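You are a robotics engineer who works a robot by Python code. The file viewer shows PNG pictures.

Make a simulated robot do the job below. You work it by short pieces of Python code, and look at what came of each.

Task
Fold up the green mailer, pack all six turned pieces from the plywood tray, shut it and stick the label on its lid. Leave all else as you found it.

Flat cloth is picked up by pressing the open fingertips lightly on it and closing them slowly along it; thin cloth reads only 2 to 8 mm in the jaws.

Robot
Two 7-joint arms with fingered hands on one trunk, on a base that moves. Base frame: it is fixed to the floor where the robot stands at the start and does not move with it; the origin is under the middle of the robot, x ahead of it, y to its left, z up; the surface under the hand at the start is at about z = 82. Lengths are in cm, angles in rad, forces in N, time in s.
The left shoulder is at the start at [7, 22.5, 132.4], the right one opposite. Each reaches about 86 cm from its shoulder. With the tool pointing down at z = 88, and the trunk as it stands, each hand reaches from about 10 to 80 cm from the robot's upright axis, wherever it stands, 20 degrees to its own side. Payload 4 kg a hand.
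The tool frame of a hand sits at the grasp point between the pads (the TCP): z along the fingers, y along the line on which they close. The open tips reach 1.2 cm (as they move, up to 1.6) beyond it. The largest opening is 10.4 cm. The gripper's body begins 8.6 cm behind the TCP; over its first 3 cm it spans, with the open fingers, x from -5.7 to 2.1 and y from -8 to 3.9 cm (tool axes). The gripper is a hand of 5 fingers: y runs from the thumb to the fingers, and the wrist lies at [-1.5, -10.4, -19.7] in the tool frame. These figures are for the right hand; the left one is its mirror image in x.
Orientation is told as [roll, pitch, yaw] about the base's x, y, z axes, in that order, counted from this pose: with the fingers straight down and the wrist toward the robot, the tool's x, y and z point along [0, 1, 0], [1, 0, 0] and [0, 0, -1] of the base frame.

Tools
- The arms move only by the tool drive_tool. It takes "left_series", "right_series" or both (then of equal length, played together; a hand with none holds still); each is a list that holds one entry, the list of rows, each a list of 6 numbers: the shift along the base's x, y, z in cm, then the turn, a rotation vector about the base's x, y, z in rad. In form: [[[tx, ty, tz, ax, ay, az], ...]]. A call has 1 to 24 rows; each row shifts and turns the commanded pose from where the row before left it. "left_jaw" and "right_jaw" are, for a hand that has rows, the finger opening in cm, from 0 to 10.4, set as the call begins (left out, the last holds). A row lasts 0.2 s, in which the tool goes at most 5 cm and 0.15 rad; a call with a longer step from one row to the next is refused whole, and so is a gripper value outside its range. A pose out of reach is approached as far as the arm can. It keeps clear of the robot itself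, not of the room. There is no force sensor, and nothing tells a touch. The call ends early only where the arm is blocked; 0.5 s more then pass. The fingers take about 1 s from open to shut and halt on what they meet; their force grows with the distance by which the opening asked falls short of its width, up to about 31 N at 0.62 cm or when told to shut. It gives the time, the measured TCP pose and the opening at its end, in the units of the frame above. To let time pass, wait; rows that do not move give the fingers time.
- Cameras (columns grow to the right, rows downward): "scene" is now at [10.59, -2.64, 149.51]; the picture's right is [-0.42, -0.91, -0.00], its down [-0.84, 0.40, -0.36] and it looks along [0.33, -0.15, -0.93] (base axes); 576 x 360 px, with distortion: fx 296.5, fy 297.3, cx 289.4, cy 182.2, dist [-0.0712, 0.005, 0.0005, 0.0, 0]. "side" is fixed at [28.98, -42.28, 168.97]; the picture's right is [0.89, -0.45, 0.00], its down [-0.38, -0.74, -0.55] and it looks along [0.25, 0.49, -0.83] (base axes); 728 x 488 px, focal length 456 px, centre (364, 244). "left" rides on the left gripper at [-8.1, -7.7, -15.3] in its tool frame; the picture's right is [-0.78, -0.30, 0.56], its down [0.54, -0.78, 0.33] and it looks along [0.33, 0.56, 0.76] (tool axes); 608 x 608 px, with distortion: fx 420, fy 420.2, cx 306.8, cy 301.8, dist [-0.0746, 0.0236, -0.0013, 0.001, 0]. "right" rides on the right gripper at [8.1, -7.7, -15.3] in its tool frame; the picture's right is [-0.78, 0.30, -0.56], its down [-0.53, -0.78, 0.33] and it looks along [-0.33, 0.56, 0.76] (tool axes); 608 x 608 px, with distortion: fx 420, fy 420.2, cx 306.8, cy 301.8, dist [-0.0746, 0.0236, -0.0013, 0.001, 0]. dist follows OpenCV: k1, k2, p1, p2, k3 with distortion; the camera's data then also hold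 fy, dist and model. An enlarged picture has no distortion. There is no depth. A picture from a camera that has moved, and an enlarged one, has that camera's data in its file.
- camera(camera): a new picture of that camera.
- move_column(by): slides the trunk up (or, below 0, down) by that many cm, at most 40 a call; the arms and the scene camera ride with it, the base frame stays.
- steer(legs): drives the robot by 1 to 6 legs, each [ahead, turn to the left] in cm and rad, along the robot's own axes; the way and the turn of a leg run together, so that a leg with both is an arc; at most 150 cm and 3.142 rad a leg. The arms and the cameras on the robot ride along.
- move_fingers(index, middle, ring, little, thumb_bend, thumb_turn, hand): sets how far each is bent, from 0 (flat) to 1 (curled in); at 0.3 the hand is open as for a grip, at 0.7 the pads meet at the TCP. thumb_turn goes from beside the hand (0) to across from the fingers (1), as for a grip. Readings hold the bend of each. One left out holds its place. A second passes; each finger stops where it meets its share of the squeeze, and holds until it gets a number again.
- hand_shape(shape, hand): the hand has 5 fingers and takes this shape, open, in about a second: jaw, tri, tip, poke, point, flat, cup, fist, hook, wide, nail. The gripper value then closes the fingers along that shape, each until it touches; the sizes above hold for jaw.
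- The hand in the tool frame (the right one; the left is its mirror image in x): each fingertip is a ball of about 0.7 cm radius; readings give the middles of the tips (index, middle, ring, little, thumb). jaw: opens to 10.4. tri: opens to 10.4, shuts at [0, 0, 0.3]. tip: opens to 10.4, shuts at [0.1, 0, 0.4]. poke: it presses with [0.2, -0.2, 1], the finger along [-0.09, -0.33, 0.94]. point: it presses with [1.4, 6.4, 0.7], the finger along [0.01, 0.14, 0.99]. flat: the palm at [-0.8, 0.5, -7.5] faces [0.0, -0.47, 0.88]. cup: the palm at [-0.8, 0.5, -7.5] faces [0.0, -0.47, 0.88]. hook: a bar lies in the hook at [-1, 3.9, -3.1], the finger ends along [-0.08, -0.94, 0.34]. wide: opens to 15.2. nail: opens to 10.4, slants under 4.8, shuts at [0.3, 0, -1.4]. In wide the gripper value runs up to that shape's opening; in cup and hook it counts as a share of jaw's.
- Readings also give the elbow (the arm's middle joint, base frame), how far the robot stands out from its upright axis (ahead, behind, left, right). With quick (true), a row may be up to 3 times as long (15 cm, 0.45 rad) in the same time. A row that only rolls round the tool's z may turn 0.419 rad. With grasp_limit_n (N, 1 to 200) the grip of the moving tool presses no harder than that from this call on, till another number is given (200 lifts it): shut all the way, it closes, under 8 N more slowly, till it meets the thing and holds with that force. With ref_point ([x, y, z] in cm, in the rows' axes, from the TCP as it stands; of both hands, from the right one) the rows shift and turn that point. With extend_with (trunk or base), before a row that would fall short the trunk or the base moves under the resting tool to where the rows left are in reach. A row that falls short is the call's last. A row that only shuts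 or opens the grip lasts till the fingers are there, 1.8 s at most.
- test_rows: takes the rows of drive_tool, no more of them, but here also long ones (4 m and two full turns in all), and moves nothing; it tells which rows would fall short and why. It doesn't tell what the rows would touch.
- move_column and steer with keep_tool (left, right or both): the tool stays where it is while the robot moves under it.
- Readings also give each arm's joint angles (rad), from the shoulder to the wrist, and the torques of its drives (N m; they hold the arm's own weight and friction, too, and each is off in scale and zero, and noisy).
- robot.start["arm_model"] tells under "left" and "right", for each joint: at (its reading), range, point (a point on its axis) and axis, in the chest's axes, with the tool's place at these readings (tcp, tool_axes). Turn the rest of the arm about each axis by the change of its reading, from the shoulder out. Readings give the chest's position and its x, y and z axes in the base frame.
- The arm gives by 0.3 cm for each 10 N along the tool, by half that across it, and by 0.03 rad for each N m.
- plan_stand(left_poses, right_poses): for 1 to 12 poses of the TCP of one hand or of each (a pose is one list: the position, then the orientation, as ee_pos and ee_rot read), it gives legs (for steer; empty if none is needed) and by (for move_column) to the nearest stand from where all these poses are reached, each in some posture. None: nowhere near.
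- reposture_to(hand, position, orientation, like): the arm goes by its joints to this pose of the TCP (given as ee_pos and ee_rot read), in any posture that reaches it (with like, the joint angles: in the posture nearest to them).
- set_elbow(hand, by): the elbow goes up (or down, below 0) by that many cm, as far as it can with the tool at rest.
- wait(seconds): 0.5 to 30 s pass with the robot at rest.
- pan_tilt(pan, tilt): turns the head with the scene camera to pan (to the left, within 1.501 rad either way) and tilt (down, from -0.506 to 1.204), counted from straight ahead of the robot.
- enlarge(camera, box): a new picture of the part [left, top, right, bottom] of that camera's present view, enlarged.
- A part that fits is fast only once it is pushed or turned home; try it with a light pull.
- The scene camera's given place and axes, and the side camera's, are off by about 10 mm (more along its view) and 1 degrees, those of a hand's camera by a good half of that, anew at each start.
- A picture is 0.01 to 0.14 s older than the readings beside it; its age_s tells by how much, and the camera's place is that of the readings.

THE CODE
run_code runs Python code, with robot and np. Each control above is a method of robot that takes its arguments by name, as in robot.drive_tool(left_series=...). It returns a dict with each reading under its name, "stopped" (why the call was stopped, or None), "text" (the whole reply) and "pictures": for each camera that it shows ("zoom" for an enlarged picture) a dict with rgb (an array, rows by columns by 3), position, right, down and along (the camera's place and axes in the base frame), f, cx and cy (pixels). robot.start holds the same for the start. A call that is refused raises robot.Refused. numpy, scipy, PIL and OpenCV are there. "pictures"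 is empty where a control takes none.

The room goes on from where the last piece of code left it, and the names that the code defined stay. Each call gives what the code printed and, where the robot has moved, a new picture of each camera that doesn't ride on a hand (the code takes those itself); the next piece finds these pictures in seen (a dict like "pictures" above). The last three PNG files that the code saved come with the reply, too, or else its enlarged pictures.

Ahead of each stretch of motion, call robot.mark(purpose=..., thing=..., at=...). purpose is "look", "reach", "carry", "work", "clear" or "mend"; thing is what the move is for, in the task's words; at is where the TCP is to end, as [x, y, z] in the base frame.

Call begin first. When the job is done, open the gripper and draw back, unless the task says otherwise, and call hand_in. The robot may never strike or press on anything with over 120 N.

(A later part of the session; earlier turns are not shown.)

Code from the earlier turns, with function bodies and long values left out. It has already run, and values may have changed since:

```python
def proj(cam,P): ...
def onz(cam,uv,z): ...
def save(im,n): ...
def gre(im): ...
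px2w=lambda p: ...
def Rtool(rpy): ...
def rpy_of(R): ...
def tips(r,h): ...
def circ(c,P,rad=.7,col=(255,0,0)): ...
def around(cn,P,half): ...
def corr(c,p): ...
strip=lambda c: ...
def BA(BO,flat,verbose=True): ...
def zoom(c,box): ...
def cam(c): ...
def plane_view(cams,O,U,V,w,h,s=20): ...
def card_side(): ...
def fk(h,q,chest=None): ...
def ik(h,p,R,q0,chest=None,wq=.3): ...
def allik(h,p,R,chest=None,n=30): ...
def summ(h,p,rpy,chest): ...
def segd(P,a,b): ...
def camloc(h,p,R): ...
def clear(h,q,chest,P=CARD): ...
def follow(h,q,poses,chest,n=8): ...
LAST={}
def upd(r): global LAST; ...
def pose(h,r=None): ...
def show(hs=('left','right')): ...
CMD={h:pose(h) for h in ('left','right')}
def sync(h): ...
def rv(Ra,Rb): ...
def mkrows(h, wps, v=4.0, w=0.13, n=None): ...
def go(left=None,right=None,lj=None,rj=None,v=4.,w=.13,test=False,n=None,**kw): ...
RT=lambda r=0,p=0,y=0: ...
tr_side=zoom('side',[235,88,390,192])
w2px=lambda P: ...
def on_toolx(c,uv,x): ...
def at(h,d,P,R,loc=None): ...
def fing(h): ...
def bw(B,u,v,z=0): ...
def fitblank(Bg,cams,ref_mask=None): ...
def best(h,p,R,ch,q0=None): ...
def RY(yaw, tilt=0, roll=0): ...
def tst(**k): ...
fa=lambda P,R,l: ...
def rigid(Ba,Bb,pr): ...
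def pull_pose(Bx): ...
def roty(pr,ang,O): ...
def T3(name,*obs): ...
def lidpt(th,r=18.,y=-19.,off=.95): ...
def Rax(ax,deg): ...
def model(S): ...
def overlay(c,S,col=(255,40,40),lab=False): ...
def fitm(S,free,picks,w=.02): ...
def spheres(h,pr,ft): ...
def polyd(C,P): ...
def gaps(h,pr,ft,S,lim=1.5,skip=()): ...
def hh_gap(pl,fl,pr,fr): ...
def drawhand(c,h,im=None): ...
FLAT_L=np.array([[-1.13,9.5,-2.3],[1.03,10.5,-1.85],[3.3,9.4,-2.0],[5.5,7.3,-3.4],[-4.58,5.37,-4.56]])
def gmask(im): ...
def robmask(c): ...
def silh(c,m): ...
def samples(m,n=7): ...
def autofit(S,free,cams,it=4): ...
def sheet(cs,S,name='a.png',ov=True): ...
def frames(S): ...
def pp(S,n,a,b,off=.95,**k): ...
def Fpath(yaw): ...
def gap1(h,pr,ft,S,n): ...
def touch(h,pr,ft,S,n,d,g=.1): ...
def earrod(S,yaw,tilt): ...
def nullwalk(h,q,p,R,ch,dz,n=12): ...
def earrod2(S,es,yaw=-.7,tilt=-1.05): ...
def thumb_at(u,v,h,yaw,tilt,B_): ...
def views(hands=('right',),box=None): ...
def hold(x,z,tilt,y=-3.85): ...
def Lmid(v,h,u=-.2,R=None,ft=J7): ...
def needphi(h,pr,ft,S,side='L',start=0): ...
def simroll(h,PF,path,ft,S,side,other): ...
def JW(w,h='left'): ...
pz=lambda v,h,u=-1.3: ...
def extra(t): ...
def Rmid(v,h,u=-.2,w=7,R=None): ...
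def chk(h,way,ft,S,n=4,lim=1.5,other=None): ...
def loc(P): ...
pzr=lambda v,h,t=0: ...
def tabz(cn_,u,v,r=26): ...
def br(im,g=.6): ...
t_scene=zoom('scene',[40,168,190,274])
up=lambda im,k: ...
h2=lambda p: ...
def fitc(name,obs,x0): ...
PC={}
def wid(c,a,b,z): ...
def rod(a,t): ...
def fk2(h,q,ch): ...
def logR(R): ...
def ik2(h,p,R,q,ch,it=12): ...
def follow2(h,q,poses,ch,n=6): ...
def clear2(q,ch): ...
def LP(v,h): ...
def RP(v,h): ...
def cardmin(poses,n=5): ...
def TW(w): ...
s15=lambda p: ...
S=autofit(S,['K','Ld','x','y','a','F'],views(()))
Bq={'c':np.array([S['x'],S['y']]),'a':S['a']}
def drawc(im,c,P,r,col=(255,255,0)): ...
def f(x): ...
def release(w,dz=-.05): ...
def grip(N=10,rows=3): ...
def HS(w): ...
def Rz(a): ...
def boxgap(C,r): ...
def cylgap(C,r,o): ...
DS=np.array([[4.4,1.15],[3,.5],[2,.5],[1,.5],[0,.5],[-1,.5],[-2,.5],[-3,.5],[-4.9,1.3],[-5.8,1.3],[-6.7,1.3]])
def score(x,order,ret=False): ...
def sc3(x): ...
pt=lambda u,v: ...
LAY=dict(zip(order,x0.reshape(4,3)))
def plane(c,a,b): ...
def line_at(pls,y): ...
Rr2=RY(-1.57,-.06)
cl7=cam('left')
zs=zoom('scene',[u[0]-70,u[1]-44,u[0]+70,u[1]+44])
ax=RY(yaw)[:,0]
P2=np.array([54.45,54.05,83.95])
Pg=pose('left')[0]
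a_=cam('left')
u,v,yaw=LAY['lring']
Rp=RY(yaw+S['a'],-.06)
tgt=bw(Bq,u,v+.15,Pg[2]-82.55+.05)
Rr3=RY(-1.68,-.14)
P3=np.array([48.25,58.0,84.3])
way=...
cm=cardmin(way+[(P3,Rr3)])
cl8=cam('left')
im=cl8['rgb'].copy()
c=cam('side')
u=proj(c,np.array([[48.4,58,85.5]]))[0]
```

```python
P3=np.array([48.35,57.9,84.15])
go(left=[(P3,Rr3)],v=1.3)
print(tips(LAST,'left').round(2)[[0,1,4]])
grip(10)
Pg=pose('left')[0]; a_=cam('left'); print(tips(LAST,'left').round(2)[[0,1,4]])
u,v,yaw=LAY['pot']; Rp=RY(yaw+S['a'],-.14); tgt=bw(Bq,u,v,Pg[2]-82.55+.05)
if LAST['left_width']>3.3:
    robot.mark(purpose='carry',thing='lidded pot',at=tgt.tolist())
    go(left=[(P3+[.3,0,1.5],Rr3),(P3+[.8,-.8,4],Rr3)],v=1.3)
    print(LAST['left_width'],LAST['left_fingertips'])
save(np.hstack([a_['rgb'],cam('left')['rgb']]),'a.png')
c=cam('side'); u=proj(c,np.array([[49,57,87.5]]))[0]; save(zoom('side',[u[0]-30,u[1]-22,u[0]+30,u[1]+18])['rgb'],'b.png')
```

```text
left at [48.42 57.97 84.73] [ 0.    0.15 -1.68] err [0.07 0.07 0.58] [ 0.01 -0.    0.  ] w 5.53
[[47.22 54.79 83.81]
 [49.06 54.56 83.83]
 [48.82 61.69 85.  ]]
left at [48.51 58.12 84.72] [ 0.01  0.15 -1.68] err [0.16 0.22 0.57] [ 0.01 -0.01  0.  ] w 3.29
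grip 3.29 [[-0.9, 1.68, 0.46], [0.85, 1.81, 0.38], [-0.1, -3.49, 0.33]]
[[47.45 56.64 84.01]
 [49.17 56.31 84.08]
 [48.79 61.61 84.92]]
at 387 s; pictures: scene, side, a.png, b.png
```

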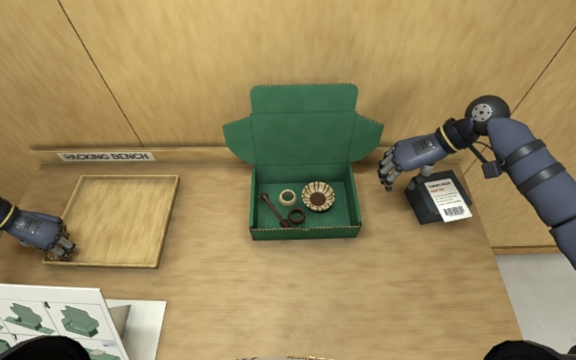

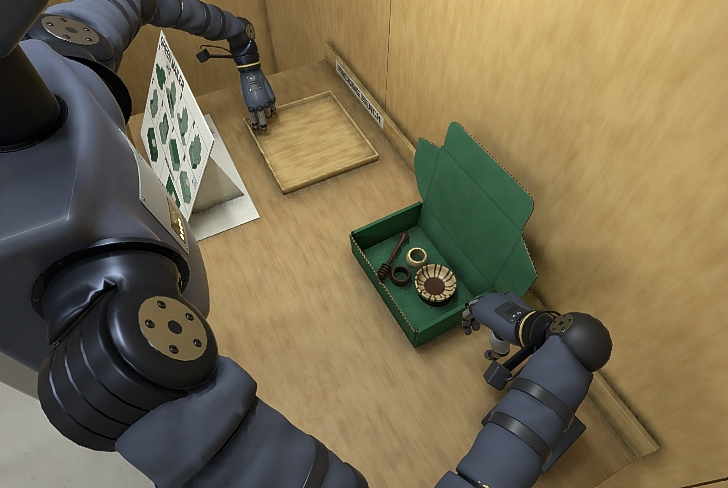

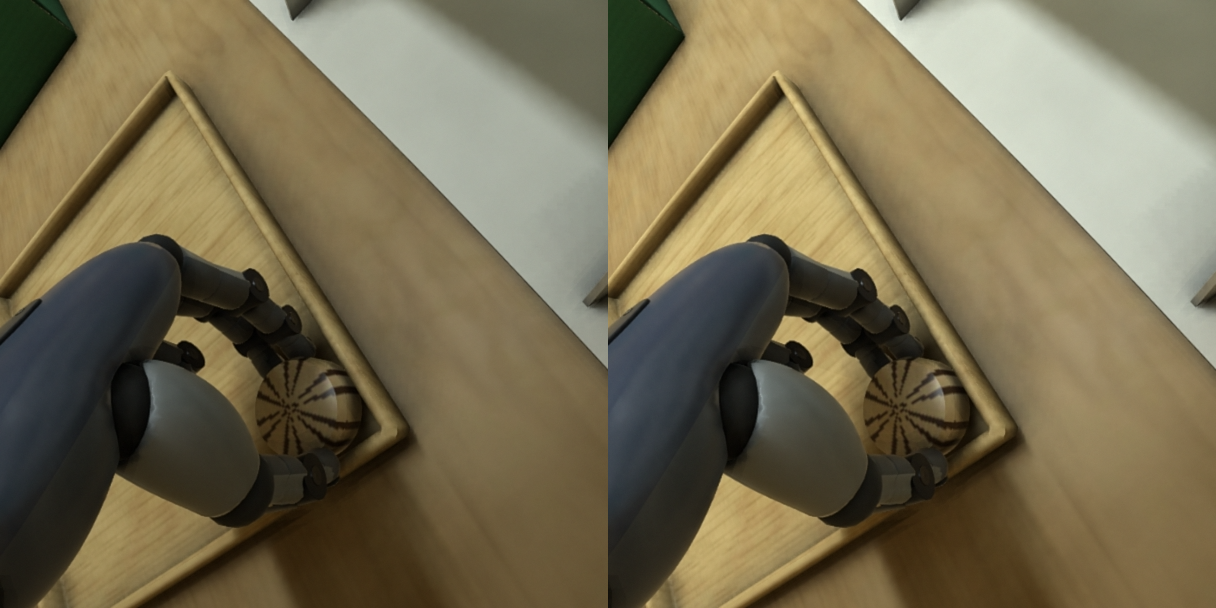

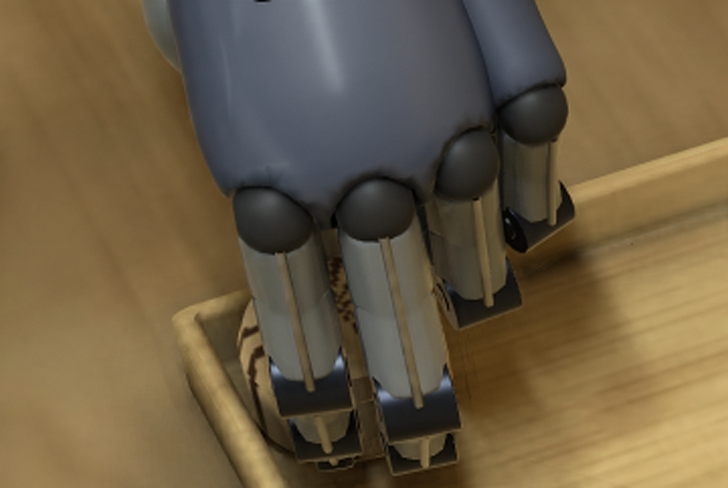

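```python
robot.mark(purpose='carry',thing='lidded pot',at=tgt.tolist())
go(left=[(P3+[.1,0,1.0],Rr3),(P3+[.5,-.4,2.6],Rr3)],v=.6)
print(LAST['left_width'],LAST['left_fingertips'])
save(np.hstack([a_['rgb'],cam('left')['rgb']]),'a.png')
c=cam('scene'); u=proj(c,np.array([[49,58.5,86.5]]))[0]; save(zoom('scene',[u[0]-40,u[1]-28,u[0]+40,u[1]+22])['rgb'],'b.png')
```

```text
left at [48.88 57.57 86.84] [ 0.    0.14 -1.68] err [0.03 0.07 0.09] [-0. -0.  0.] w 3.19
3.19 [[-0.84, 1.82, 0.46], [0.85, 1.81, 0.38], [2.48, -0.39, -6.56], [3.73, -0.53, -7.13], [0.02, -3.38, 0.3]]
at 389 s; pictures: scene, side, a.png, b.png
```

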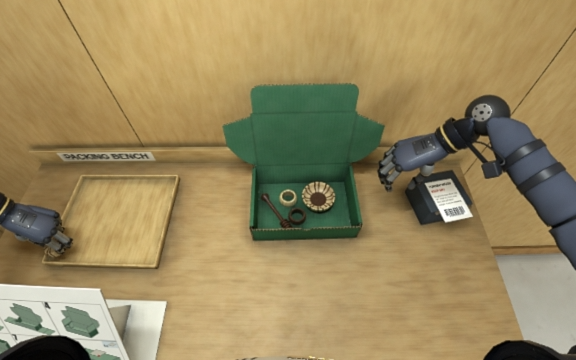

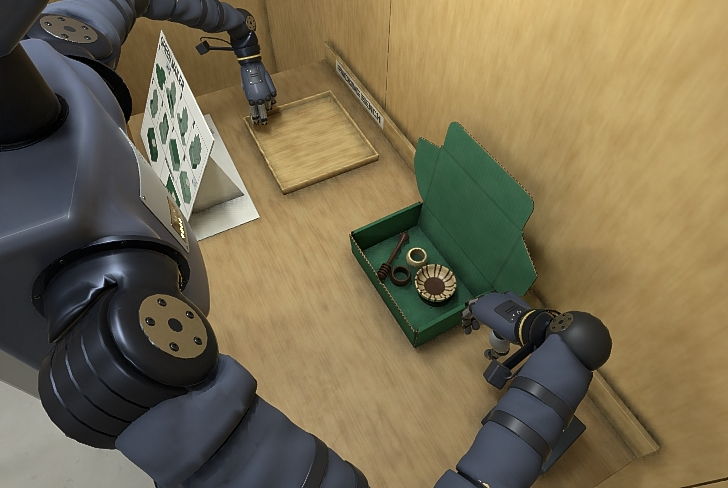

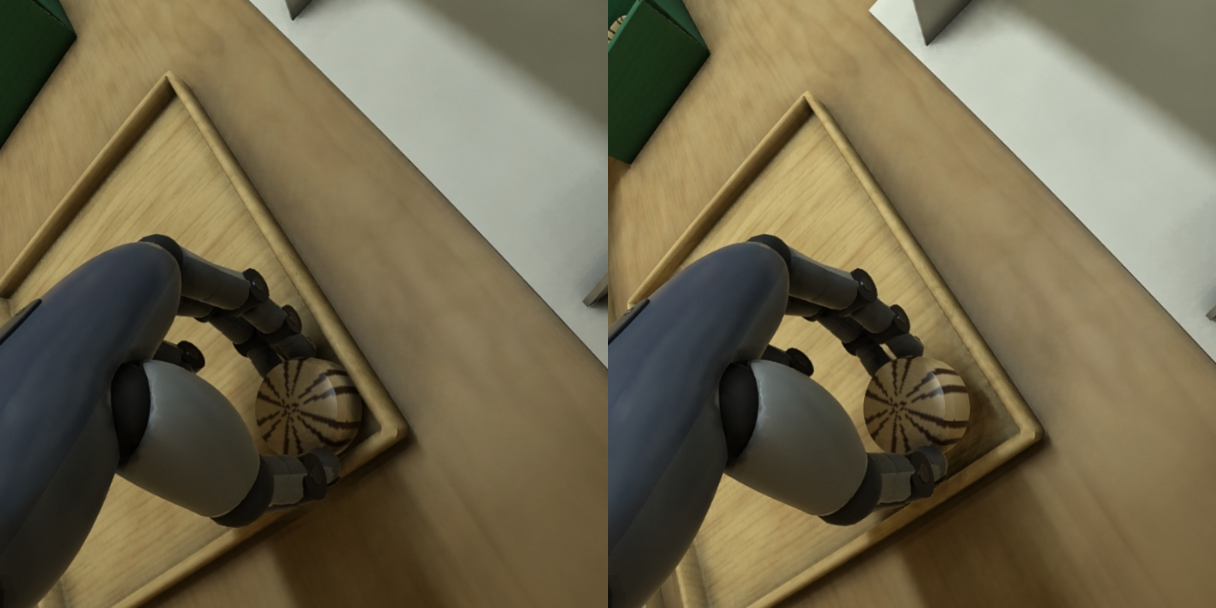

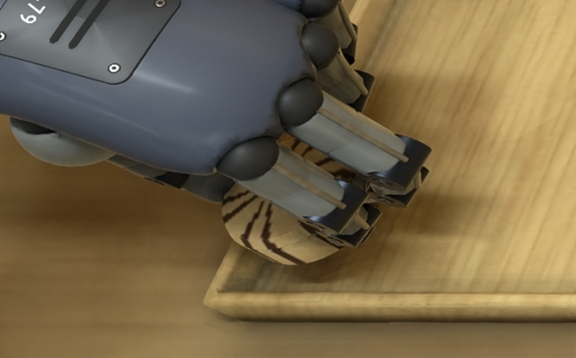

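```python
best_=None
for yaw in (-1.6,-1.75,-1.9,-2.05):
    for v in (-4.2,-4.6,-5.0):
        R=RY(yaw+S['a'],-.14); t_=bw(Bq,-4.8,v,Pg[2]-82.55+.03)+.95*R[:,1]*[1,1,0]
        C,r,nm=spheres('left',(t_,R),TW(5.8)); Cl=loc(C)
        g=(round(boxgap(Cl,r),2),round(cylgap(Cl,r,(2.2,-4.3,4.35,3.3)),2),round(cylgap(Cl,r,(-2.8,1.65,2.3,2.3)),2)); print(yaw,v,g)
        if best_ is None or min(g)>best_[0]: best_=(min(g),t_,R)
_,tgt,Rp=best_
way=[(np.array([50.5,52,90.5]),Rr3),(np.array([54,34,95.]),RY(-1.7,-.14)),(np.array([57,12,95.8]),RY(-1.75,-.14)),(tgt+[0,4,11],Rp),(tgt+[0,.5,9.5],Rp),(tgt+[0,0,6],Rp)]
print(tgt,cardmin(way+[(tgt,Rp)]))
ok=go(left=way,v=3.3)
a_=cam('left'); print(LAST['left_width'])
if ok and LAST['left_width']>2.8: go(left=[(tgt,Rp)],v=1.5)
save(np.hstack([a_['rgb'],cam('left')['rgb']]),'a.png')
```

```text
-1.6 -4.2 (np.float64(0.56), np.float64(0.27), np.float64(0.64))
-1.6 -4.6 (np.float64(0.16), np.float64(0.32), np.float64(0.93))
-1.6 -5.0 (np.float64(-0.24), np.float64(0.39), np.float64(1.24))
-1.75 -4.2 (np.float64(0.51), np.float64(0.42), np.float64(0.49))
-1.75 -4.6 (np.float64(0.11), np.float64(0.5), np.float64(0.78))
-1.75 -5.0 (np.float64(-0.29), np.float64(0.61), np.float64(1.1))
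-1.9 -4.2 (np.float64(0.38), np.float64(0.65), np.float64(0.42))
-1.9 -4.6 (np.float64(0.22), np.float64(0.75), np.float64(0.72))
-1.9 -5.0 (np.float64(-0.18), np.float64(0.89), np.float64(1.05))
-2.05 -4.2 (np.float64(-0.4), np.float64(0.94), np.float64(0.46))
-2.05 -4.6 (np.float64(-0.4), np.float64(1.03), np.float64(0.77))
-2.05 -5.0 (np.float64(-0.4), np.float64(0.89), np.float64(1.12))
[57.69 -8.76 84.45] (6.0, array([ 1.15,  0.11, -1.83,  1.21,  1.61, -0.74, -0.71]), np.float64(0.02))
left at [57.75 -8.5  90.56] [ 0.    0.14 -1.71] err [0.06 0.26 0.11] [-0. -0.  0.] w 3.19
3.19
left at [57.61 -8.56 84.59] [ 0.    0.14 -1.71] err [-0.08  0.2   0.14] [-0. -0.  0.] w 3.19
at 395 s; pictures: scene, side, a.png
```

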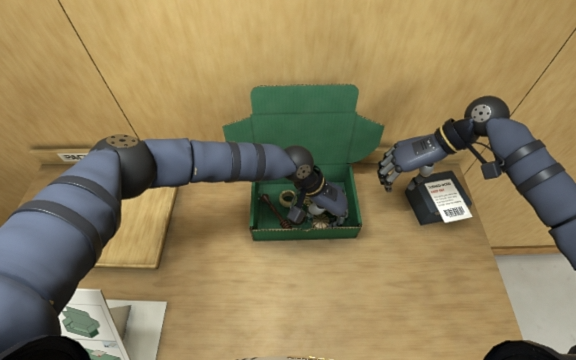

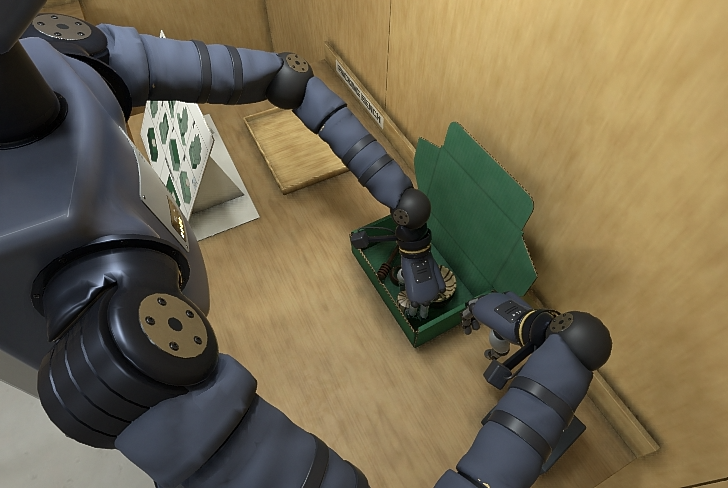

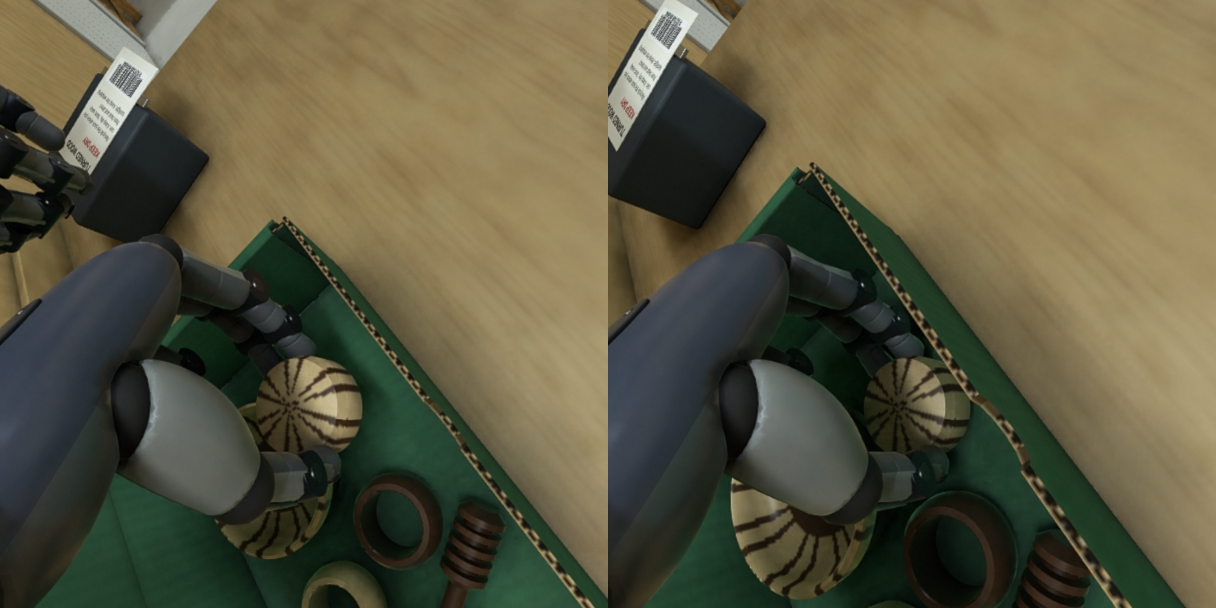

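```python
for n_ in ('FL','FR','IXL','IX','JAW_L','JAW_R','MCP','FLAT','FLAT_L','FLAT_R'):
    if n_ in globals(): print(n_,np.array(globals()[n_]).round(2).tolist())
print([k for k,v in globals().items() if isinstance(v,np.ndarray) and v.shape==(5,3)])
print(S)
```

```text
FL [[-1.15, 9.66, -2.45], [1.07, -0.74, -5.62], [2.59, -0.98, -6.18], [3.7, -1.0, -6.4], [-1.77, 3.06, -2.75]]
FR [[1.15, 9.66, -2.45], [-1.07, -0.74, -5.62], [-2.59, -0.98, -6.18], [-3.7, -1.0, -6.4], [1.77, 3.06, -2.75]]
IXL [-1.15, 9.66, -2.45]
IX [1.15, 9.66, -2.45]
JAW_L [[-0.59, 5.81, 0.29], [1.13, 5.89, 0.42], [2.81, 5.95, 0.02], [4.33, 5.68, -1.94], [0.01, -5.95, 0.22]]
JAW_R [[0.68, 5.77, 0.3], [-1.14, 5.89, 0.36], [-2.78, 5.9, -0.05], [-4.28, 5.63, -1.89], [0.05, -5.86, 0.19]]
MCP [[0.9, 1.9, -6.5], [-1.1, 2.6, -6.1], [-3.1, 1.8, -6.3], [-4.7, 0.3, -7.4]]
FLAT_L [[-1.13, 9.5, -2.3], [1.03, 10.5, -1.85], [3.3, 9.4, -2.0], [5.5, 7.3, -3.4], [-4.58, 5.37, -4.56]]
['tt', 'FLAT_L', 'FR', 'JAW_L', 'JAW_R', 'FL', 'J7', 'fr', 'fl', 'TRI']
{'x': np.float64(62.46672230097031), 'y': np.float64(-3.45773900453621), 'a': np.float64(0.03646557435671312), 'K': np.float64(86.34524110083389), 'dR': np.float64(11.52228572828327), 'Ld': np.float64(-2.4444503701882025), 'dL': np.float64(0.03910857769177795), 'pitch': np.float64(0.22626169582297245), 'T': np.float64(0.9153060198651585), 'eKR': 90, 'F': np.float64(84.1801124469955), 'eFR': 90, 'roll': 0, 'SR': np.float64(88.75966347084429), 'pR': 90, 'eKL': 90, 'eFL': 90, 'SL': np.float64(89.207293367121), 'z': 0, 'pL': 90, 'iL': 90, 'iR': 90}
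at 395 s; pictures: none, as the robot has not moved
```

```python
FLAT={'left':FLAT_L.copy(),'right':FLAT_L*[-1,1,1]}
def RF(h,gam,tau,a=None):
    s=1 if h=='left' else -1; a=S['a'] if a is None else a
    F0=np.array([np.cos(gam),0,-np.sin(gam)]); N0=np.array([0,-s,0.])
    F=np.cos(tau)*F0+np.sin(tau)*N0; N=np.cos(tau)*N0-np.sin(tau)*F0
    y=.882*F-.471*N; z=.471*F+.882*N; return Rz(a)@np.c_[np.cross(y,z),y,z]
def lidpt(S,aa,bb,d,s,Ld=None):
    S2={**S,'dL':d,'dR':d}; 
    if Ld is not None: S2['Ld']=Ld
    R,t=frames(S2)['dL' if s>0 else 'dR']; return t+R@np.array([aa,s*bb,0])
def flap_pose(h,d,S,gam,tau,aa=9.6,back=3.4,gap=0.):
    s=1 if h=='left' else -1; R=RF(h,gam,tau); E=lidpt(S,aa,6.85,d,s); ux=Rz(S['a'])[:,0]; vy=Rz(S['a'])[:,1]
    pr=fa(E+back*ux+s*vy*.7,R,FLAT[h][1]); S2={**S,'dL':d,'dR':d}
    p,_=touch(h,pr,FLAT[h],S2,'dL' if s>0 else 'dR',-s*vy,g=0.0); return (p+s*vy*gap,R)
gam,tau=np.radians(58),np.radians(12)
ds=[0,12,25,40,55,70,83,93]
FP={h:[flap_pose(h,d,S,gam,tau) for d in ds] for h in ('left','right')}
for d,p in zip(ds,FP['left']): print(d,p[0].round(1),loc(p[0]+p[1]@FLAT['left'][1]),gaps('left',p,FLAT['left'],{**S,'dL':d},lim=1.0))
def arc_pose(h,p0,Ld0,Ld1,S,R=None):
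    m=p0[0]+p0[1]@FLAT[h][1]; R0_,t0_=frames({**S,'Ld':Ld0})['Ld']; R1,t1=frames({**S,'Ld':Ld1})['Ld']
    return fa(t1+R1@R0_.T@(m-t0_),p0[1] if R is None else R,FLAT[h][1])
Ls=[10,22,35,48,61]
AP={h:[arc_pose(h,FP[h][-1],S['Ld'],L,S) for L in Ls] for h in FP}
for L,p in zip(Ls,AP['left']): print('Ld',L,p[0].round(1),loc(p[0]+p[1]@FLAT['left'][1]),gaps('left',p,FLAT['left'],{**S,'dL':93,'Ld':L},lim=1.0))
ch=LAST['chest position']
pre={'left':[(tgt+[0,0,10],Rp),(np.array([60,8,98.]),RY(-1.45,.1)),(FP['left'][0][0]+[-6,5,0],FP['left'][0][1])],'right':[(FP['right'][0][0]+[-6,-5,0],FP['right'][0][1])]}
for h in FP:
    o=follow2(h,np.array(LAST[h+'_joint angles']),pre[h]+FP[h]+AP[h],ch,4)
    for q,e,a in o[3::4]: print(h,q.round(2),round(e,2),round(a,2),fk2(h,q,ch)[2][3].round(0),round(clear2(q,ch),1) if h=='left' else '')
```

```text
0 [ 71.2  11.5 108.3] [[13.5  19.3  17.37]] {'dL': ('tip2', -0.0)}
12 [ 69.8  11.3 108.4] [[12.08 19.15 17.52]] {'dL': ('tip2', -0.0)}
25 [ 68.4  10.7 108.6] [[10.62 18.66 17.67]] {'dL': ('tip2', -0.0)}
40 [ 66.9   9.7 108.7] [[ 9.12 17.7  17.82]] {'dL': ('tip2', -0.0)}
55 [ 65.8   8.4 108.9] [[ 7.92 16.38 17.94]] {'dL': ('tip2', -0.0)}
70 [ 65.    6.9 108.9] [[ 7.1  14.94 18.03]] {'dL': ('tip2', -0.0)}
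83 [ 64.7   5.6 109. ] [[ 6.74 13.63 18.07]] {'dL': ('tip2', -0.0)}
93 [ 64.7   4.5 109. ] [[ 6.7  12.59 18.07]] {'dL': ('tip2', -0.0)}
Ld 10 [ 62.5   4.5 108.2] [[ 4.55 12.59 17.31]] {'dL': ('tip2', -0.0)}
Ld 22 [ 60.7   4.4 107.1] [[ 2.67 12.59 16.15]] {'Ld': ('tip0', 1.0), 'dL': ('tip2', -0.0)}
Ld 35 [ 58.9   4.3 105.4] [[ 0.96 12.59 14.48]] {'Ld': ('tip0', 0.7), 'dL': ('tip2', -0.0)}
Ld 48 [ 57.7   4.3 103.4] [[-0.33 12.59 12.48]] {'Ld': ('tip0', 0.6), 'dL': ('tip2', -0.0)}
Ld 61 [ 56.9   4.2 101.2] [[-1.13 12.59 10.24]] {'Ld': ('tip0', 0.5), 'dL': ('tip2', -0.1)}
left [ 1.35  0.18 -1.81  1.44  1.65 -0.82 -0.54] 0.0 0.0 [ 51.  27. 125.] 14.4
left [ 1.29  0.79 -1.69  1.75  1.81 -0.66 -0.74] 0.01 0.0 [ 42.  44. 126.] 13.1
left [ 1.98  1.   -2.5   1.94  2.01 -0.15  1.85] 0.0 0.0 [ 37.  50. 138.] 18.7
left [ 1.86  0.79 -2.36  1.74  2.09 -0.16  1.89] 0.0 0.0 [ 42.  45. 138.] 21.1
left [ 1.92  0.78 -2.44  1.8   2.07 -0.1   1.94] 0.01 0.0 [ 42.  45. 139.] 21.6
left [ 1.97  0.75 -2.51  1.86  1.74 -0.04  2.3 ] 0.01 0.0 [ 42.  44. 141.] 21.9
left [ 1.87  0.85 -2.33  1.93  1.25 -0.19  2.71] 0.0 0.0 [ 41.  46. 138.] 20.5
left [ 1.79  0.88 -2.23  1.97  1.1  -0.27  2.83] 0.03 0.0 [ 41.  47. 136.] 19.6
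left [ 1.73  0.88 -2.15  2.01  1.01 -0.34  2.92] 0.01 0.0 [ 41.  47. 135.] 19.0
left [ 1.68  0.87 -2.07  2.02  0.97 -0.39  2.95] 0.01 0.0 [ 41.  46. 134.] 18.8
left [ 1.62  0.85 -2.    2.02  0.96 -0.44  2.95] 0.01 0.0 [ 42.  46. 133.] 18.5
left [ 1.49  0.9  -1.88  2.08  0.88 -0.52  2.95] 0.0 0.0 [ 41.  47. 130.] 16.1
left [ 1.35  0.94 -1.77  2.13  0.8  -0.58  2.95] 0.02 0.0 [ 39.  48. 128.] 13.8
left [ 1.21  0.95 -1.68  2.17  0.72 -0.62  2.95] 0.02 0.0 [ 38.  48. 125.] 11.2
left [ 1.09  0.96 -1.62  2.17  0.64 -0.63  2.95] 0.01 0.0 [ 37.  48. 123.] 8.8
left [ 0.99  0.95 -1.58  2.15  0.56 -0.62  2.95] 0.01 0.0 [ 36.  48. 121.] 6.6
right [ 0.49  1.04 -0.52  1.77  1.6  -1.01  1.66] 0.01 0.0 [ 29. -50. 118.] 
right [ 0.69  0.81 -0.63  1.59  1.46 -1.07  1.71] 0.0 0.0 [ 35. -46. 115.] 
right [ 0.66  0.85 -0.62  1.66  1.46 -1.06  1.75] 0.0 0.0 [ 34. -46. 116.] 
right [ 0.63  0.88 -0.61  1.73  1.45 -1.04  1.79] 0.0 0.0 [ 33. -47. 116.] 
right [ 0.6   0.9  -0.61  1.8   1.42 -1.03  1.84] 0.0 0.0 [ 32. -48. 116.] 
right [ 0.58  0.9  -0.62  1.86  1.38 -1.02  1.91] 0.0 0.0 [ 32. -48. 116.] 
right [ 0.58  0.9  -0.63  1.91  1.34 -1.01  1.96] 0.0 0.0 [ 32. -48. 115.] 
right [ 0.58  0.88 -0.65  1.93  1.3  -1.02  2.01] 0.0 0.0 [ 32. -47. 115.] 
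right [ 0.59  0.86 -0.66  1.94  1.27 -1.02  2.04] 0.0 0.0 [ 33. -47. 115.] 
right [ 0.53  0.9  -0.65  2.01  1.24 -0.99  2.07] 0.01 0.0 [ 31. -48. 115.] 
right [ 0.47  0.93 -0.65  2.06  1.22 -0.95  2.09] 0.01 0.0 [ 29. -48. 115.] 
right [ 0.4   0.96 -0.65  2.09  1.18 -0.89  2.09] 0.01 0.0 [ 28. -49. 115.] 
right [ 0.33  0.97 -0.66  2.1   1.15 -0.84  2.08] 0.01 0.0 [ 27. -49. 115.] 
right [ 0.28  0.97 -0.68  2.09  1.12 -0.79  2.06] 0.01 0.0 [ 26. -49. 114.]
at 395 s; pictures: none, as the robot has not moved
```

```python
def swivel(h,q,p,R,ch,dz):
    # move in the null space until the elbow is at height dz
    q,e,a=ik2(h,p,R,q,ch,40)
    for k in range(80):
        P,RR,pts,ax=fk2(h,q,ch); ez=pts[3][2]
        if abs(ez-dz)<.3: break
        J=np.vstack([np.cross(ax,P-pts).T,20*ax.T]); n=np.linalg.svd(J)[2][-1]
        g=(fk2(h,q+n*.01,ch)[2][3][2]-ez)/.01
        q,e,a=ik2(h,p,R,q+n*np.clip((dz-ez)/g,-.15,.15),ch)
    return q,e,a
qL=np.array([.6,.85,-.62,1.7,1.46,-1.06,1.75])
for g_,t_ in ((30,12),(45,12),(60,0),(60,12),(75,12),(75,25),(45,25),(90,12)):
    g,t=np.radians(g_),np.radians(t_)
    P0=flap_pose('left',0,S,g,t); P1_=flap_pose('left',93,S,g,t); P2_=arc_pose('left',P1_,S['Ld'],61,S)
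    row=[]
    for P in (P0,P1_,P2_):
        for ez in (121,127):
            q,e,a=swivel('left',qL,P[0],P[1],ch,ez); row.append('[%d j5 %.1f j6 %.1f j7 %.1f c%.0f%s]'%(ez,q[4],q[5],q[6],clear2(q,ch),' X' if e>.2 or a>.02 else ''))
    print(g_,t_,' '.join(row))
```

```text
30 12 [121 j5 0.1 j6 -0.3 j7 3.0 c6] [127 j5 0.1 j6 -0.3 j7 3.0 c6] [121 j5 -0.0 j6 -0.6 j7 3.0 c2] [127 j5 -0.0 j6 -0.6 j7 3.0 c2] [121 j5 -0.4 j6 -0.5 j7 3.0 c-5] [127 j5 -0.4 j6 -0.5 j7 3.0 c-5]
45 12 [121 j5 1.1 j6 -0.5 j7 2.3 c7] [127 j5 0.9 j6 -0.3 j7 2.6 c13] [121 j5 0.6 j6 -0.6 j7 2.8 c7] [127 j5 0.5 j6 -0.6 j7 3.0 c10] [121 j5 0.1 j6 -0.6 j7 3.0 c0] [127 j5 0.1 j6 -0.6 j7 3.0 c0]
60 0 [121 j5 1.1 j6 -1.0 j7 2.4 c8] [127 j5 1.2 j6 -0.8 j7 2.5 c14] [121 j5 0.9 j6 -1.1 j7 2.8 c9] [127 j5 0.9 j6 -0.9 j7 2.9 c14] [121 j5 0.6 j6 -1.0 j7 3.0 c4] [127 j5 0.6 j6 -1.0 j7 3.0 c4]
60 12 [121 j5 1.4 j6 -0.8 j7 2.1 c7] [127 j5 1.6 j6 -0.6 j7 2.1 c13] [121 j5 1.1 j6 -0.8 j7 2.5 c8] [127 j5 1.1 j6 -0.6 j7 2.7 c14] [121 j5 0.7 j6 -0.6 j7 2.9 c7] [127 j5 0.6 j6 -0.6 j7 3.0 c8]
75 12 [121 j5 1.6 j6 -1.1 j7 2.1 c9] [127 j5 1.8 j6 -0.9 j7 2.0 c14] [121 j5 1.4 j6 -1.0 j7 2.4 c9] [127 j5 1.6 j6 -0.8 j7 2.4 c14] [121 j5 1.2 j6 -0.8 j7 2.6 c8] [127 j5 1.3 j6 -0.6 j7 2.7 c14]
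75 25 [121 j5 1.9 j6 -1.0 j7 1.8 c8] [127 j5 2.3 j6 -0.8 j7 1.6 c14] [121 j5 1.8 j6 -0.9 j7 2.1 c8] [127 j5 2.0 j6 -0.7 j7 2.0 c14] [121 j5 1.7 j6 -0.6 j7 2.1 c7] [127 j5 2.0 j6 -0.3 j7 1.9 c12]
45 25 [121 j5 1.9 j6 -0.4 j7 1.4 c7] [127 j5 2.5 j6 -0.2 j7 0.9 c13] [121 j5 1.2 j6 -0.3 j7 2.2 c7] [127 j5 0.7 j6 -0.1 j7 2.7 c12] [121 j5 0.2 j6 -0.2 j7 3.0 c1] [127 j5 0.2 j6 -0.2 j7 3.0 c1]
90 12 [121 j5 1.6 j6 -1.4 j7 2.0 c10] [127 j5 2.0 j6 -1.2 j7 2.0 c15] [121 j5 1.6 j6 -1.3 j7 2.3 c10] [127 j5 1.9 j6 -1.1 j7 2.3 c15] [121 j5 1.6 j6 -1.0 j7 2.4 c9] [127 j5 1.8 j6 -0.7 j7 2.4 c14]
at 395 s; pictures: none, as the robot has not moved
```

```python
robot.mark(purpose='clear',thing='lidded pot',at=[58.5,10,99.])
p,R=CMD['left']; go(left=[(p+[0,.3,-.1],R)],lj=5.8,n=2)
go(left=[(tgt+[0,.3,5],Rp),(tgt+[0,2,10],Rp),(np.array([58,3,97.5]),RY(-1.55,-.05)),(np.array([58.5,12,100.]),RY(-1.35,0))],v=3.5)
robot.mark(purpose='reach',thing='dust flaps of the green mailer',at=FP['left'][0][0].tolist())
upd(robot.hand_shape(shape='flat',hand='left')); upd(robot.hand_shape(shape='flat',hand='right'))
print(LAST['left_fingertips'],LAST['right_fingertips']); show()
c=cam('scene'); u=proj(c,np.array([bw(Bq,0,0,0)]))[0]; zs=zoom('scene',[u[0]-70,u[1]-44,u[0]+70,u[1]+44])
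V=views(()); S=autofit(S,['K','Ld','x','y','a','F','dL','dR'],V); Bq={'c':np.array([S['x'],S['y']]),'a':S['a']}
sheet(V,S,ov=False)
```

```text
left at [57.65 -8.31 84.51] [ 0.    0.14 -1.71] err [-0.04  0.15  0.16] [-0. -0.  0.] w 4.21
left at [ 58.56  12.01 100.07] [ 0.   -0.01 -1.35] err [0.06 0.01 0.07] [-0. -0. -0.] w 5.89
[[-1.08, 9.41, -2.27], [1.07, 10.6, -1.83], [3.22, 9.7, -2.4], [5.47, 7.67, -3.61], [-4.26, 5.6, -4.64]] [[1.16, 9.47, -2.27], [-0.97, 9.94, -1.33], [-3.19, 9.59, -2.0], [-5.44, 7.04, -3.11], [4.64, 5.29, -4.64]]
left [58.55, 12.02, 100.08] [0.003, -0.003, -1.354] w 0.02 flat elbow [40.3, 46.74, 128.59] q [ 1.42  0.9  -1.78  1.89  1.67 -0.69 -0.49]
right [60.51, -25.11, 96.89] [0.005, 0.001, 1.605] w 9.62 flat elbow [33.33, -45.92, 114.04] q [ 0.61  0.83 -0.61  1.57  1.58 -1.45 -1.2 ]
chest [11.75, 0.06, 132.15] card clearance 15.1 t 399.9
{'K': 86.6, 'Ld': -2.7, 'x': 62.47, 'y': -3.46, 'a': 0.037, 'F': 84.0, 'dL': -0.2, 'dR': 11.2} n 298 med 0.06
at 400 s; pictures: scene, side, a.png
```

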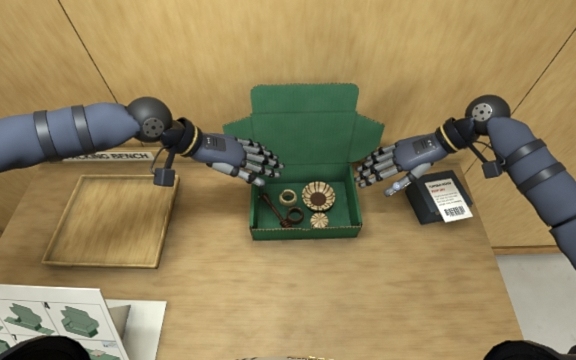

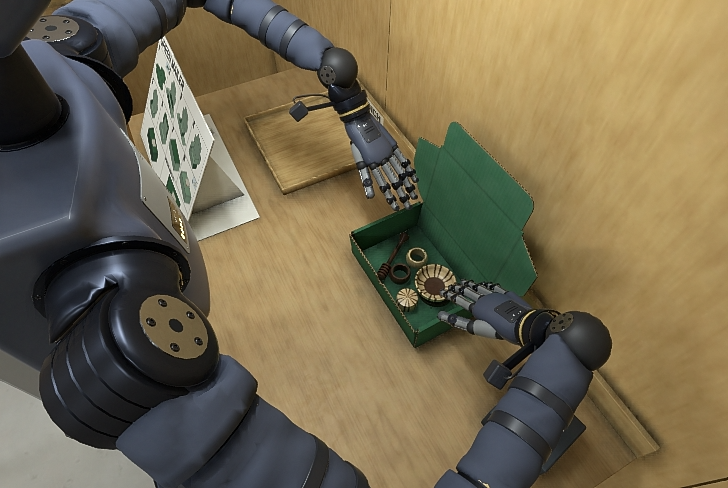

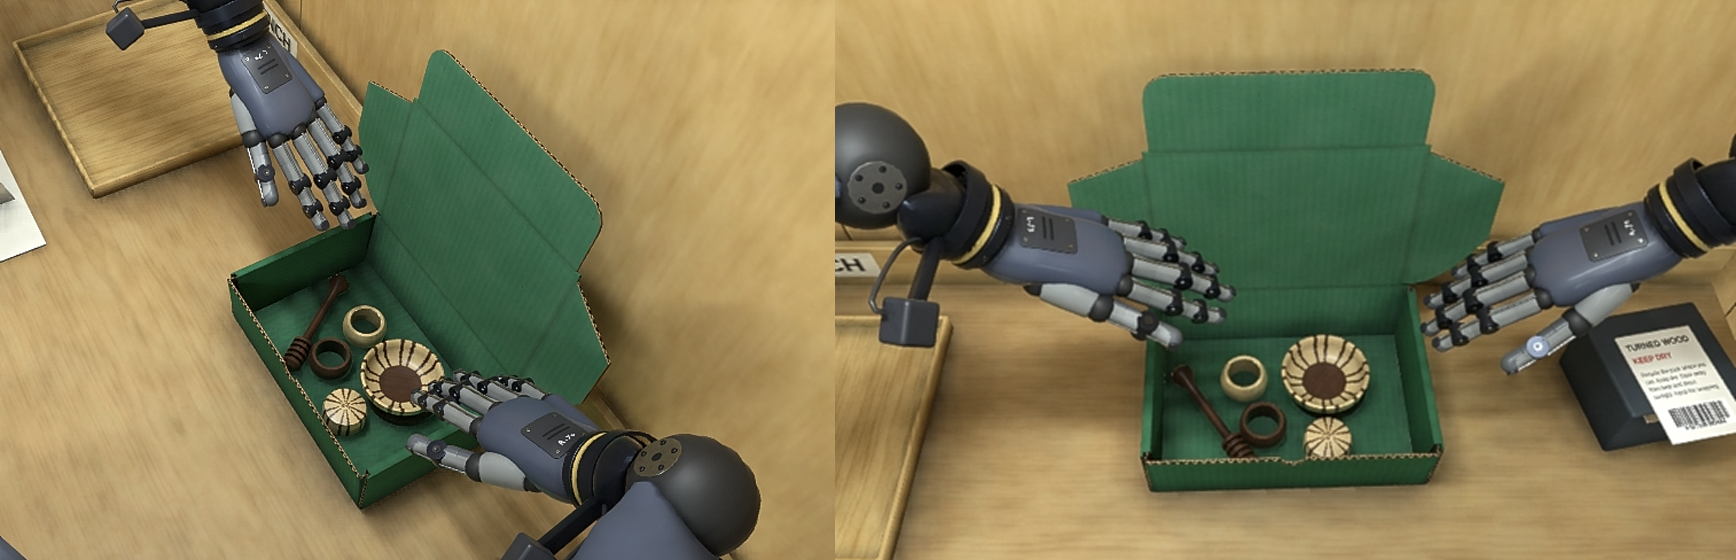

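```python
FLAT={h:np.array(LAST[h+'_fingertips']) for h in ('left','right')}
ch=LAST['chest position']; tau=np.radians(13)
GAM={0:62,12:62,25:62,40:63,55:65,70:67,83:69,93:70}
FP={h:[flap_pose(h,d,S,np.radians(GAM[d]),tau,aa=9.3,back=3.5 if d<60 else 3.3) for d in ds] for h in ('left','right')}
FP['right'][0]=flap_pose('right',11,S,np.radians(62),tau,aa=9.3,back=3.5)
PRE={}; WAY={}
for h,s in (('left',1),('right',-1)):
    PRE[h]=(FP[h][0][0]+[-.6,s*1.8,0],FP[h][0][1])
    qa=np.array(LAST[h+'_joint angles']); qb,e,a=swivel(h,qL,PRE[h][0]+[-3,s*3,0],PRE[h][1],ch,124 if h=='left' else 117); print(h,qa.round(2),qb.round(2),e,a)
    WAY[h]=[]
    for t in np.linspace(0,1,9)[1:]:
        p,R,_,_=fk2(h,qa+(qb-qa)*t,ch); 
        if t==1: p,R=PRE[h][0]+[-3,s*3,0],PRE[h][1]
        WAY[h].append((p,R))
    WAY[h].append(PRE[h])
    o=follow2(h,qa,WAY[h],ch,2)
    for (p,R),(q,e,a) in zip(WAY[h],o[1::2]):
        C,r,nm=spheres(h,(p,R),FLAT[h])
        print(p.round(1),'tip',loc(p+R@FLAT[h][1])[0],'xmax %.1f zmin %.1f'%((C[:,0]+r).max(),(C[:,2]-r).min()),gaps(h,(p,R),FLAT[h],S,lim=2.5),q.round(1),fk2(h,q,ch)[2][3].round(0),round(clear2(q,ch),1) if h=='left' else '')
```

```text
left [ 1.42  0.9  -1.78  1.89  1.67 -0.7  -0.49] [ 1.05  1.07 -1.24  1.8   1.61 -0.74  1.99] 0.00020662497047405827 8.655788581418714e-06
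[ 58.5  11.8 100.9] tip [ 2.6   6.55 20.28] xmax 68.2 zmin 101.8 {} [ 1.4  0.9 -1.8  1.9  1.7 -0.7 -0.2] [ 40.  47. 129.] 15.3
[ 58.9  11.5 101.9] tip [ 5.4   8.31 20.54] xmax 69.6 zmin 101.9 {} [ 1.4  0.9 -1.8  1.9  1.7 -0.6  0.1] [ 40.  48. 129.] 15.4
[ 59.7  11.3 103. ] tip [ 7.76 10.66 20.42] xmax 70.8 zmin 101.4 {'Ld': ('tip2', 1.7), 'dL': ('tip2', 1.4)} [ 1.5  0.9 -1.8  1.9  1.7 -0.6  0.4] [ 39.  48. 129.] 15.6
[ 60.9  11.4 104.3] tip [ 9.51 13.38 19.97] xmax 72.2 zmin 100.8 {'Ld': ('tip1', 0.9), 'dL': ('tip1', 0.0)} [ 1.5  1.  -1.8  1.8  1.8 -0.6  0.7] [ 39.  49. 130.] 15.8
[ 62.5  11.8 105.5] tip [10.58 16.26 19.29] xmax 73.1 zmin 100.1 {'Ld': ('tip0', 2.5), 'dL': ('tip1', -0.5)} [ 1.5  1.  -1.8  1.8  1.8 -0.6  1. ] [ 38.  49. 130.] 16.1
[ 64.3  12.7 106.6] tip [10.97 19.09 18.49] xmax 73.7 zmin 99.4 {'dL': ('tip0', -0.5)} [ 1.5  1.  -1.8  1.8  1.8 -0.5  1.3] [ 38.  50. 130.] 16.4
[ 66.3  14.2 107.6] tip [10.77 21.68 17.71] xmax 74.1 zmin 98.8 {'dL': ('tip0', 2.0)} [ 1.5  1.  -1.9  1.8  1.8 -0.5  1.6] [ 37.  50. 131.] 16.8
[ 68.2  16.1 108.4] tip [10.12 23.88 17.07] xmax 74.5 zmin 98.5 {} [ 1.6  1.1 -1.9  1.8  1.9 -0.5  1.9] [ 36.  51. 131.] 17.0
[ 71.2  13.1 108.4] tip [13.   20.77 17.07] xmax 77.5 zmin 98.5 {'dL': ('tip2', 1.6)} [ 1.6  0.9 -1.9  1.7  1.9 -0.5  2. ] [ 40.  48. 131.] 17.3
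right [ 0.61  0.83 -0.61  1.57  1.58 -1.45 -1.2 ] [ 0.6   0.97 -0.56  1.66  1.62 -1.11  1.66] 0.011099216556662848 0.00022517492850499977
[ 60.1 -24.7  97.9] tip [  1.09 -11.99  16.69] xmax 68.5 zmin 98.2 {} [ 0.6  0.8 -0.6  1.6  1.6 -1.4 -0.8] [ 33. -46. 114.] 
[ 60.1 -24.   99.1] tip [  3.79 -13.15  17.15] xmax 70.0 zmin 98.6 {'dR': ('tip3', 1.9)} [ 0.6  0.8 -0.6  1.6  1.6 -1.4 -0.5] [ 33. -46. 114.] 
[ 60.5 -23.3 100.5] tip [  6.07 -14.8   17.4 ] xmax 70.9 zmin 98.5 {'dR': ('tip2', 1.1)} [ 0.6  0.9 -0.6  1.6  1.6 -1.4 -0.1] [ 32. -47. 114.] 
[ 61.4 -22.5 102. ] tip [  7.77 -16.77  17.46] xmax 71.9 zmin 98.3 {'dR': ('tip2', -0.1)} [ 0.6  0.9 -0.5  1.6  1.6 -1.3  0.2] [ 32. -47. 115.] 
[ 62.7 -22.  103.5] tip [  8.82 -18.8   17.4 ] xmax 73.0 zmin 98.0 {'dR': ('tip0', -0.7)} [ 0.6  0.9 -0.5  1.6  1.6 -1.3  0.6] [ 32. -47. 115.] 
[ 64.3 -21.7 105.1] tip [  9.21 -20.68  17.27] xmax 74.1 zmin 97.9 {'dR': ('tip0', 1.2)} [ 0.6  0.9 -0.5  1.6  1.6 -1.3  0.9] [ 32. -47. 115.] 
[ 66.2 -21.9 106.7] tip [  9.04 -22.17  17.16] xmax 74.4 zmin 97.9 {} [ 0.5  0.9 -0.5  1.6  1.6 -1.2  1.3] [ 31. -48. 115.] 
[ 68.2 -22.5 108.1] tip [  8.46 -23.14  17.21] xmax 75.0 zmin 98.2 {} [ 0.5  0.9 -0.4  1.7  1.6 -1.2  1.7] [ 31. -48. 115.] 
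[ 71.2 -19.5 108.1] tip [ 11.57 -20.25  17.21] xmax 78.0 zmin 98.2 {'dR': ('tip2', 1.5)} [ 0.6  0.8 -0.5  1.6  1.5 -1.2  1.7] [ 34. -45. 114.]
at 400 s; pictures: none, as the robot has not moved
```

```python
for h,s in (('left',1),('right',-1)):
    W=WAY[h]; WAY[h]=[(p+np.array([-3.5,s*3.5,0])*np.sin(np.pi*(i+1)/8.6) if i<7 else p,R) for i,(p,R) in enumerate(W)]
    print(h); chk(h,WAY[h],FLAT[h],S,lim=1.6,n=3)
AP={h:[arc_pose(h,FP[h][-1],S['Ld'],L,S,R=RF(h,np.radians(70+8*L/61),tau)) for L in Ls] for h in FP}
for h in FP:
    o=follow2(h,np.array(LAST[h+'_joint angles']),WAY[h]+FP[h]+AP[h],ch,2)
    for q,e,a in o[17::4]: print(h,q.round(2),round(e,2),round(a,2),fk2(h,q,ch)[2][3].round(0),round(clear2(q,ch),1) if h=='left' else '')
for h in FP:
    for d,p in zip(ds,FP[h]): print(h,d,loc(p[0]+p[1]@FLAT[h][1])[0],gaps(h,p,FLAT[h],{**S,'dL':d,'dR':d},lim=.6))
tst(left=WAY['left']+FP['left']+AP['left'],right=WAY['right']+FP['right']+AP['right'])
```

```text
left
[ 71.2  13.1 108.4] {'dL': ('tip2', 1.6)} 
right
[ 71.2 -19.5 108.1] {'dR': ('tip2', 1.5)} 
left [ 1.55  0.94 -1.88  1.7   1.86 -0.49  1.96] 0.0 0.0 [ 40.  48. 131.] 17.2
left [ 1.58  0.91 -1.93  1.75  1.77 -0.45  2.09] 0.01 0.0 [ 40.  48. 132.] 17.7
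left [ 1.64  0.92 -1.99  1.86  1.63 -0.43  2.29] 0.01 0.0 [ 40.  48. 133.] 18.4
left [ 1.67  0.87 -2.    1.89  1.59 -0.46  2.44] 0.01 0.0 [ 41.  47. 134.] 18.9
left [ 1.67  0.8  -1.98  1.86  1.64 -0.5   2.47] 0.0 0.0 [ 43.  45. 134.] 18.9
left [ 1.66  0.83 -2.02  1.95  1.55 -0.48  2.58] 0.01 0.0 [ 42.  46. 133.] 18.7
left [ 1.6   0.83 -2.06  1.97  1.5  -0.44  2.63] 0.01 0.0 [ 42.  46. 132.] 17.4
right [ 0.67  0.83 -0.57  1.58  1.51 -1.16  1.7 ] 0.0 0.0 [ 34. -46. 115.] 
right [ 0.69  0.8  -0.59  1.58  1.48 -1.16  1.74] 0.0 0.0 [ 35. -45. 115.] 
right [ 0.64  0.84 -0.59  1.71  1.46 -1.15  1.84] 0.01 0.0 [ 34. -46. 115.] 
right [ 0.67  0.82 -0.63  1.78  1.43 -1.19  1.97] 0.01 0.0 [ 35. -46. 115.] 
right [ 0.71  0.78 -0.65  1.77  1.42 -1.24  2.03] 0.0 0.0 [ 36. -45. 115.] 
right [ 0.63  0.83 -0.65  1.86  1.43 -1.22  2.08] 0.01 0.0 [ 34. -46. 114.] 
right [ 0.55  0.85 -0.67  1.88  1.42 -1.19  2.08] 0.01 0.0 [ 32. -47. 114.] 
left 0 [13.54 18.95 17.07] {'dL': ('f2', -0.0)}
left 12 [12.12 18.8  17.22] {'dL': ('f2', -0.0)}
left 25 [10.66 18.31 17.37] {'dL': ('f2', -0.0)}
left 40 [ 9.16 17.35 17.52] {'dL': ('f2', -0.0)}
left 55 [ 7.96 16.03 17.65] {'dL': ('f2', -0.0)}
left 70 [ 6.93 14.49 17.73] {'dL': ('tip2', -0.0)}
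left 83 [ 6.57 13.18 17.77] {'dL': ('tip1', -0.0)}
left 93 [ 6.53 12.54 17.77] {'dL': ('tip1', -0.0)}
right 0 [ 12.24 -18.47  17.21] {'dR': ('tip2', -0.6)}
right 12 [ 12.12 -18.45  17.22] {'dR': ('f2', -0.0)}
right 25 [ 10.66 -17.96  17.37] {'dR': ('f2', -0.0)}
right 40 [  9.16 -16.95  17.52] {'dR': ('f2', -0.0)}
right 55 [  7.96 -15.63  17.65] {'dR': ('f2', -0.0)}
right 70 [  6.93 -14.14  17.73] {'dR': ('tip2', -0.0)}
right 83 [  6.57 -13.18  17.77] {'dR': ('tip1', -0.0)}
right 93 [  6.53 -12.54  17.77] {'dR': ('tip1', -0.0)}
['every row is in reach']
at 400 s; pictures: scene, side
```

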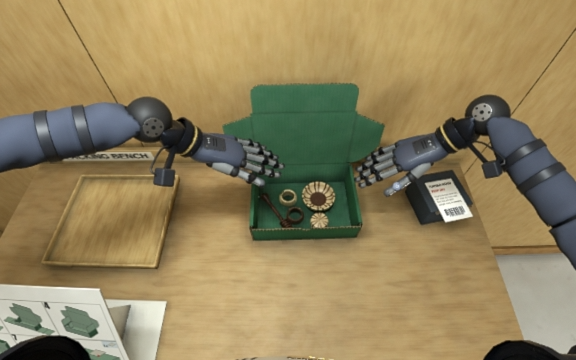

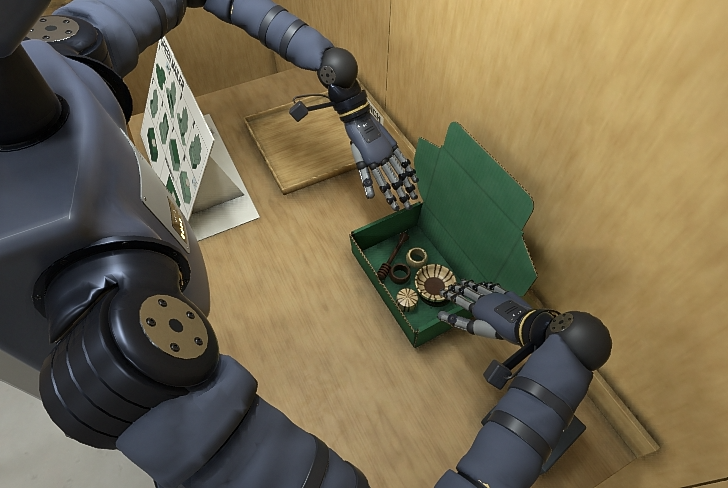

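```python
robot.mark(purpose='reach',thing='dust flaps of the green mailer',at=PRE['left'][0].tolist())
go(left=WAY['left'],right=WAY['right'],v=3,w=.145)
show(); print(LAST['left_fingertips'],LAST['right_fingertips'])
print(loc(tips(LAST,'left')),loc(tips(LAST,'right')))
V=views(('left','right')); sheet(V,S)
```

```text
left at [ 71.29  13.09 108.61] [-1.11  1.02  0.57] err [ 0.05 -0.03  0.17] [0. 0. 0.] w 0.02
right at [ 71.2  -19.62 107.79] [ 1.12  1.03 -0.48] err [ 0.04 -0.09 -0.29] [ 0.01  0.01 -0.  ] w 0.02
left [71.29, 13.09, 108.61] [-1.107, 1.02, 0.569] w 0.02 flat elbow [39.65, 47.95, 131.23] q [ 1.55  0.94 -1.89  1.7   1.86 -0.49  1.97]
right [71.2, -19.62, 107.79] [1.119, 1.028, -0.483] w 0.02 flat elbow [34.28, -46.34, 115.02] q [ 0.66  0.82 -0.56  1.57  1.51 -1.17  1.69]
chest [11.79, -0.08, 132.48] card clearance 17.5 t 405.5
[[-1.24, 9.41, -2.17], [1.07, 10.6, -1.83], [3.22, 9.7, -2.4], [5.47, 7.67, -3.61], [-3.94, 5.71, -4.69]] [[1.23, 9.66, -2.39], [-1.03, 10.57, -2.08], [-3.3, 9.69, -2.42], [-5.47, 7.58, -3.61], [4.16, 5.58, -4.62]]
[[14.48 20.8  19.43]
 [13.02 20.79 17.26]
 [10.64 21.1  17.15]
 [ 7.59 21.72 18.11]
 [14.88 22.25 24.44]] [[ 13.25 -21.27  18.38]
 [ 11.7  -21.19  16.48]
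 [  9.25 -21.29  16.25]
 [  6.24 -21.89  17.32]
 [ 13.75 -22.39  23.74]]
at 405 s; pictures: scene, side, a.png, h_a.png
```

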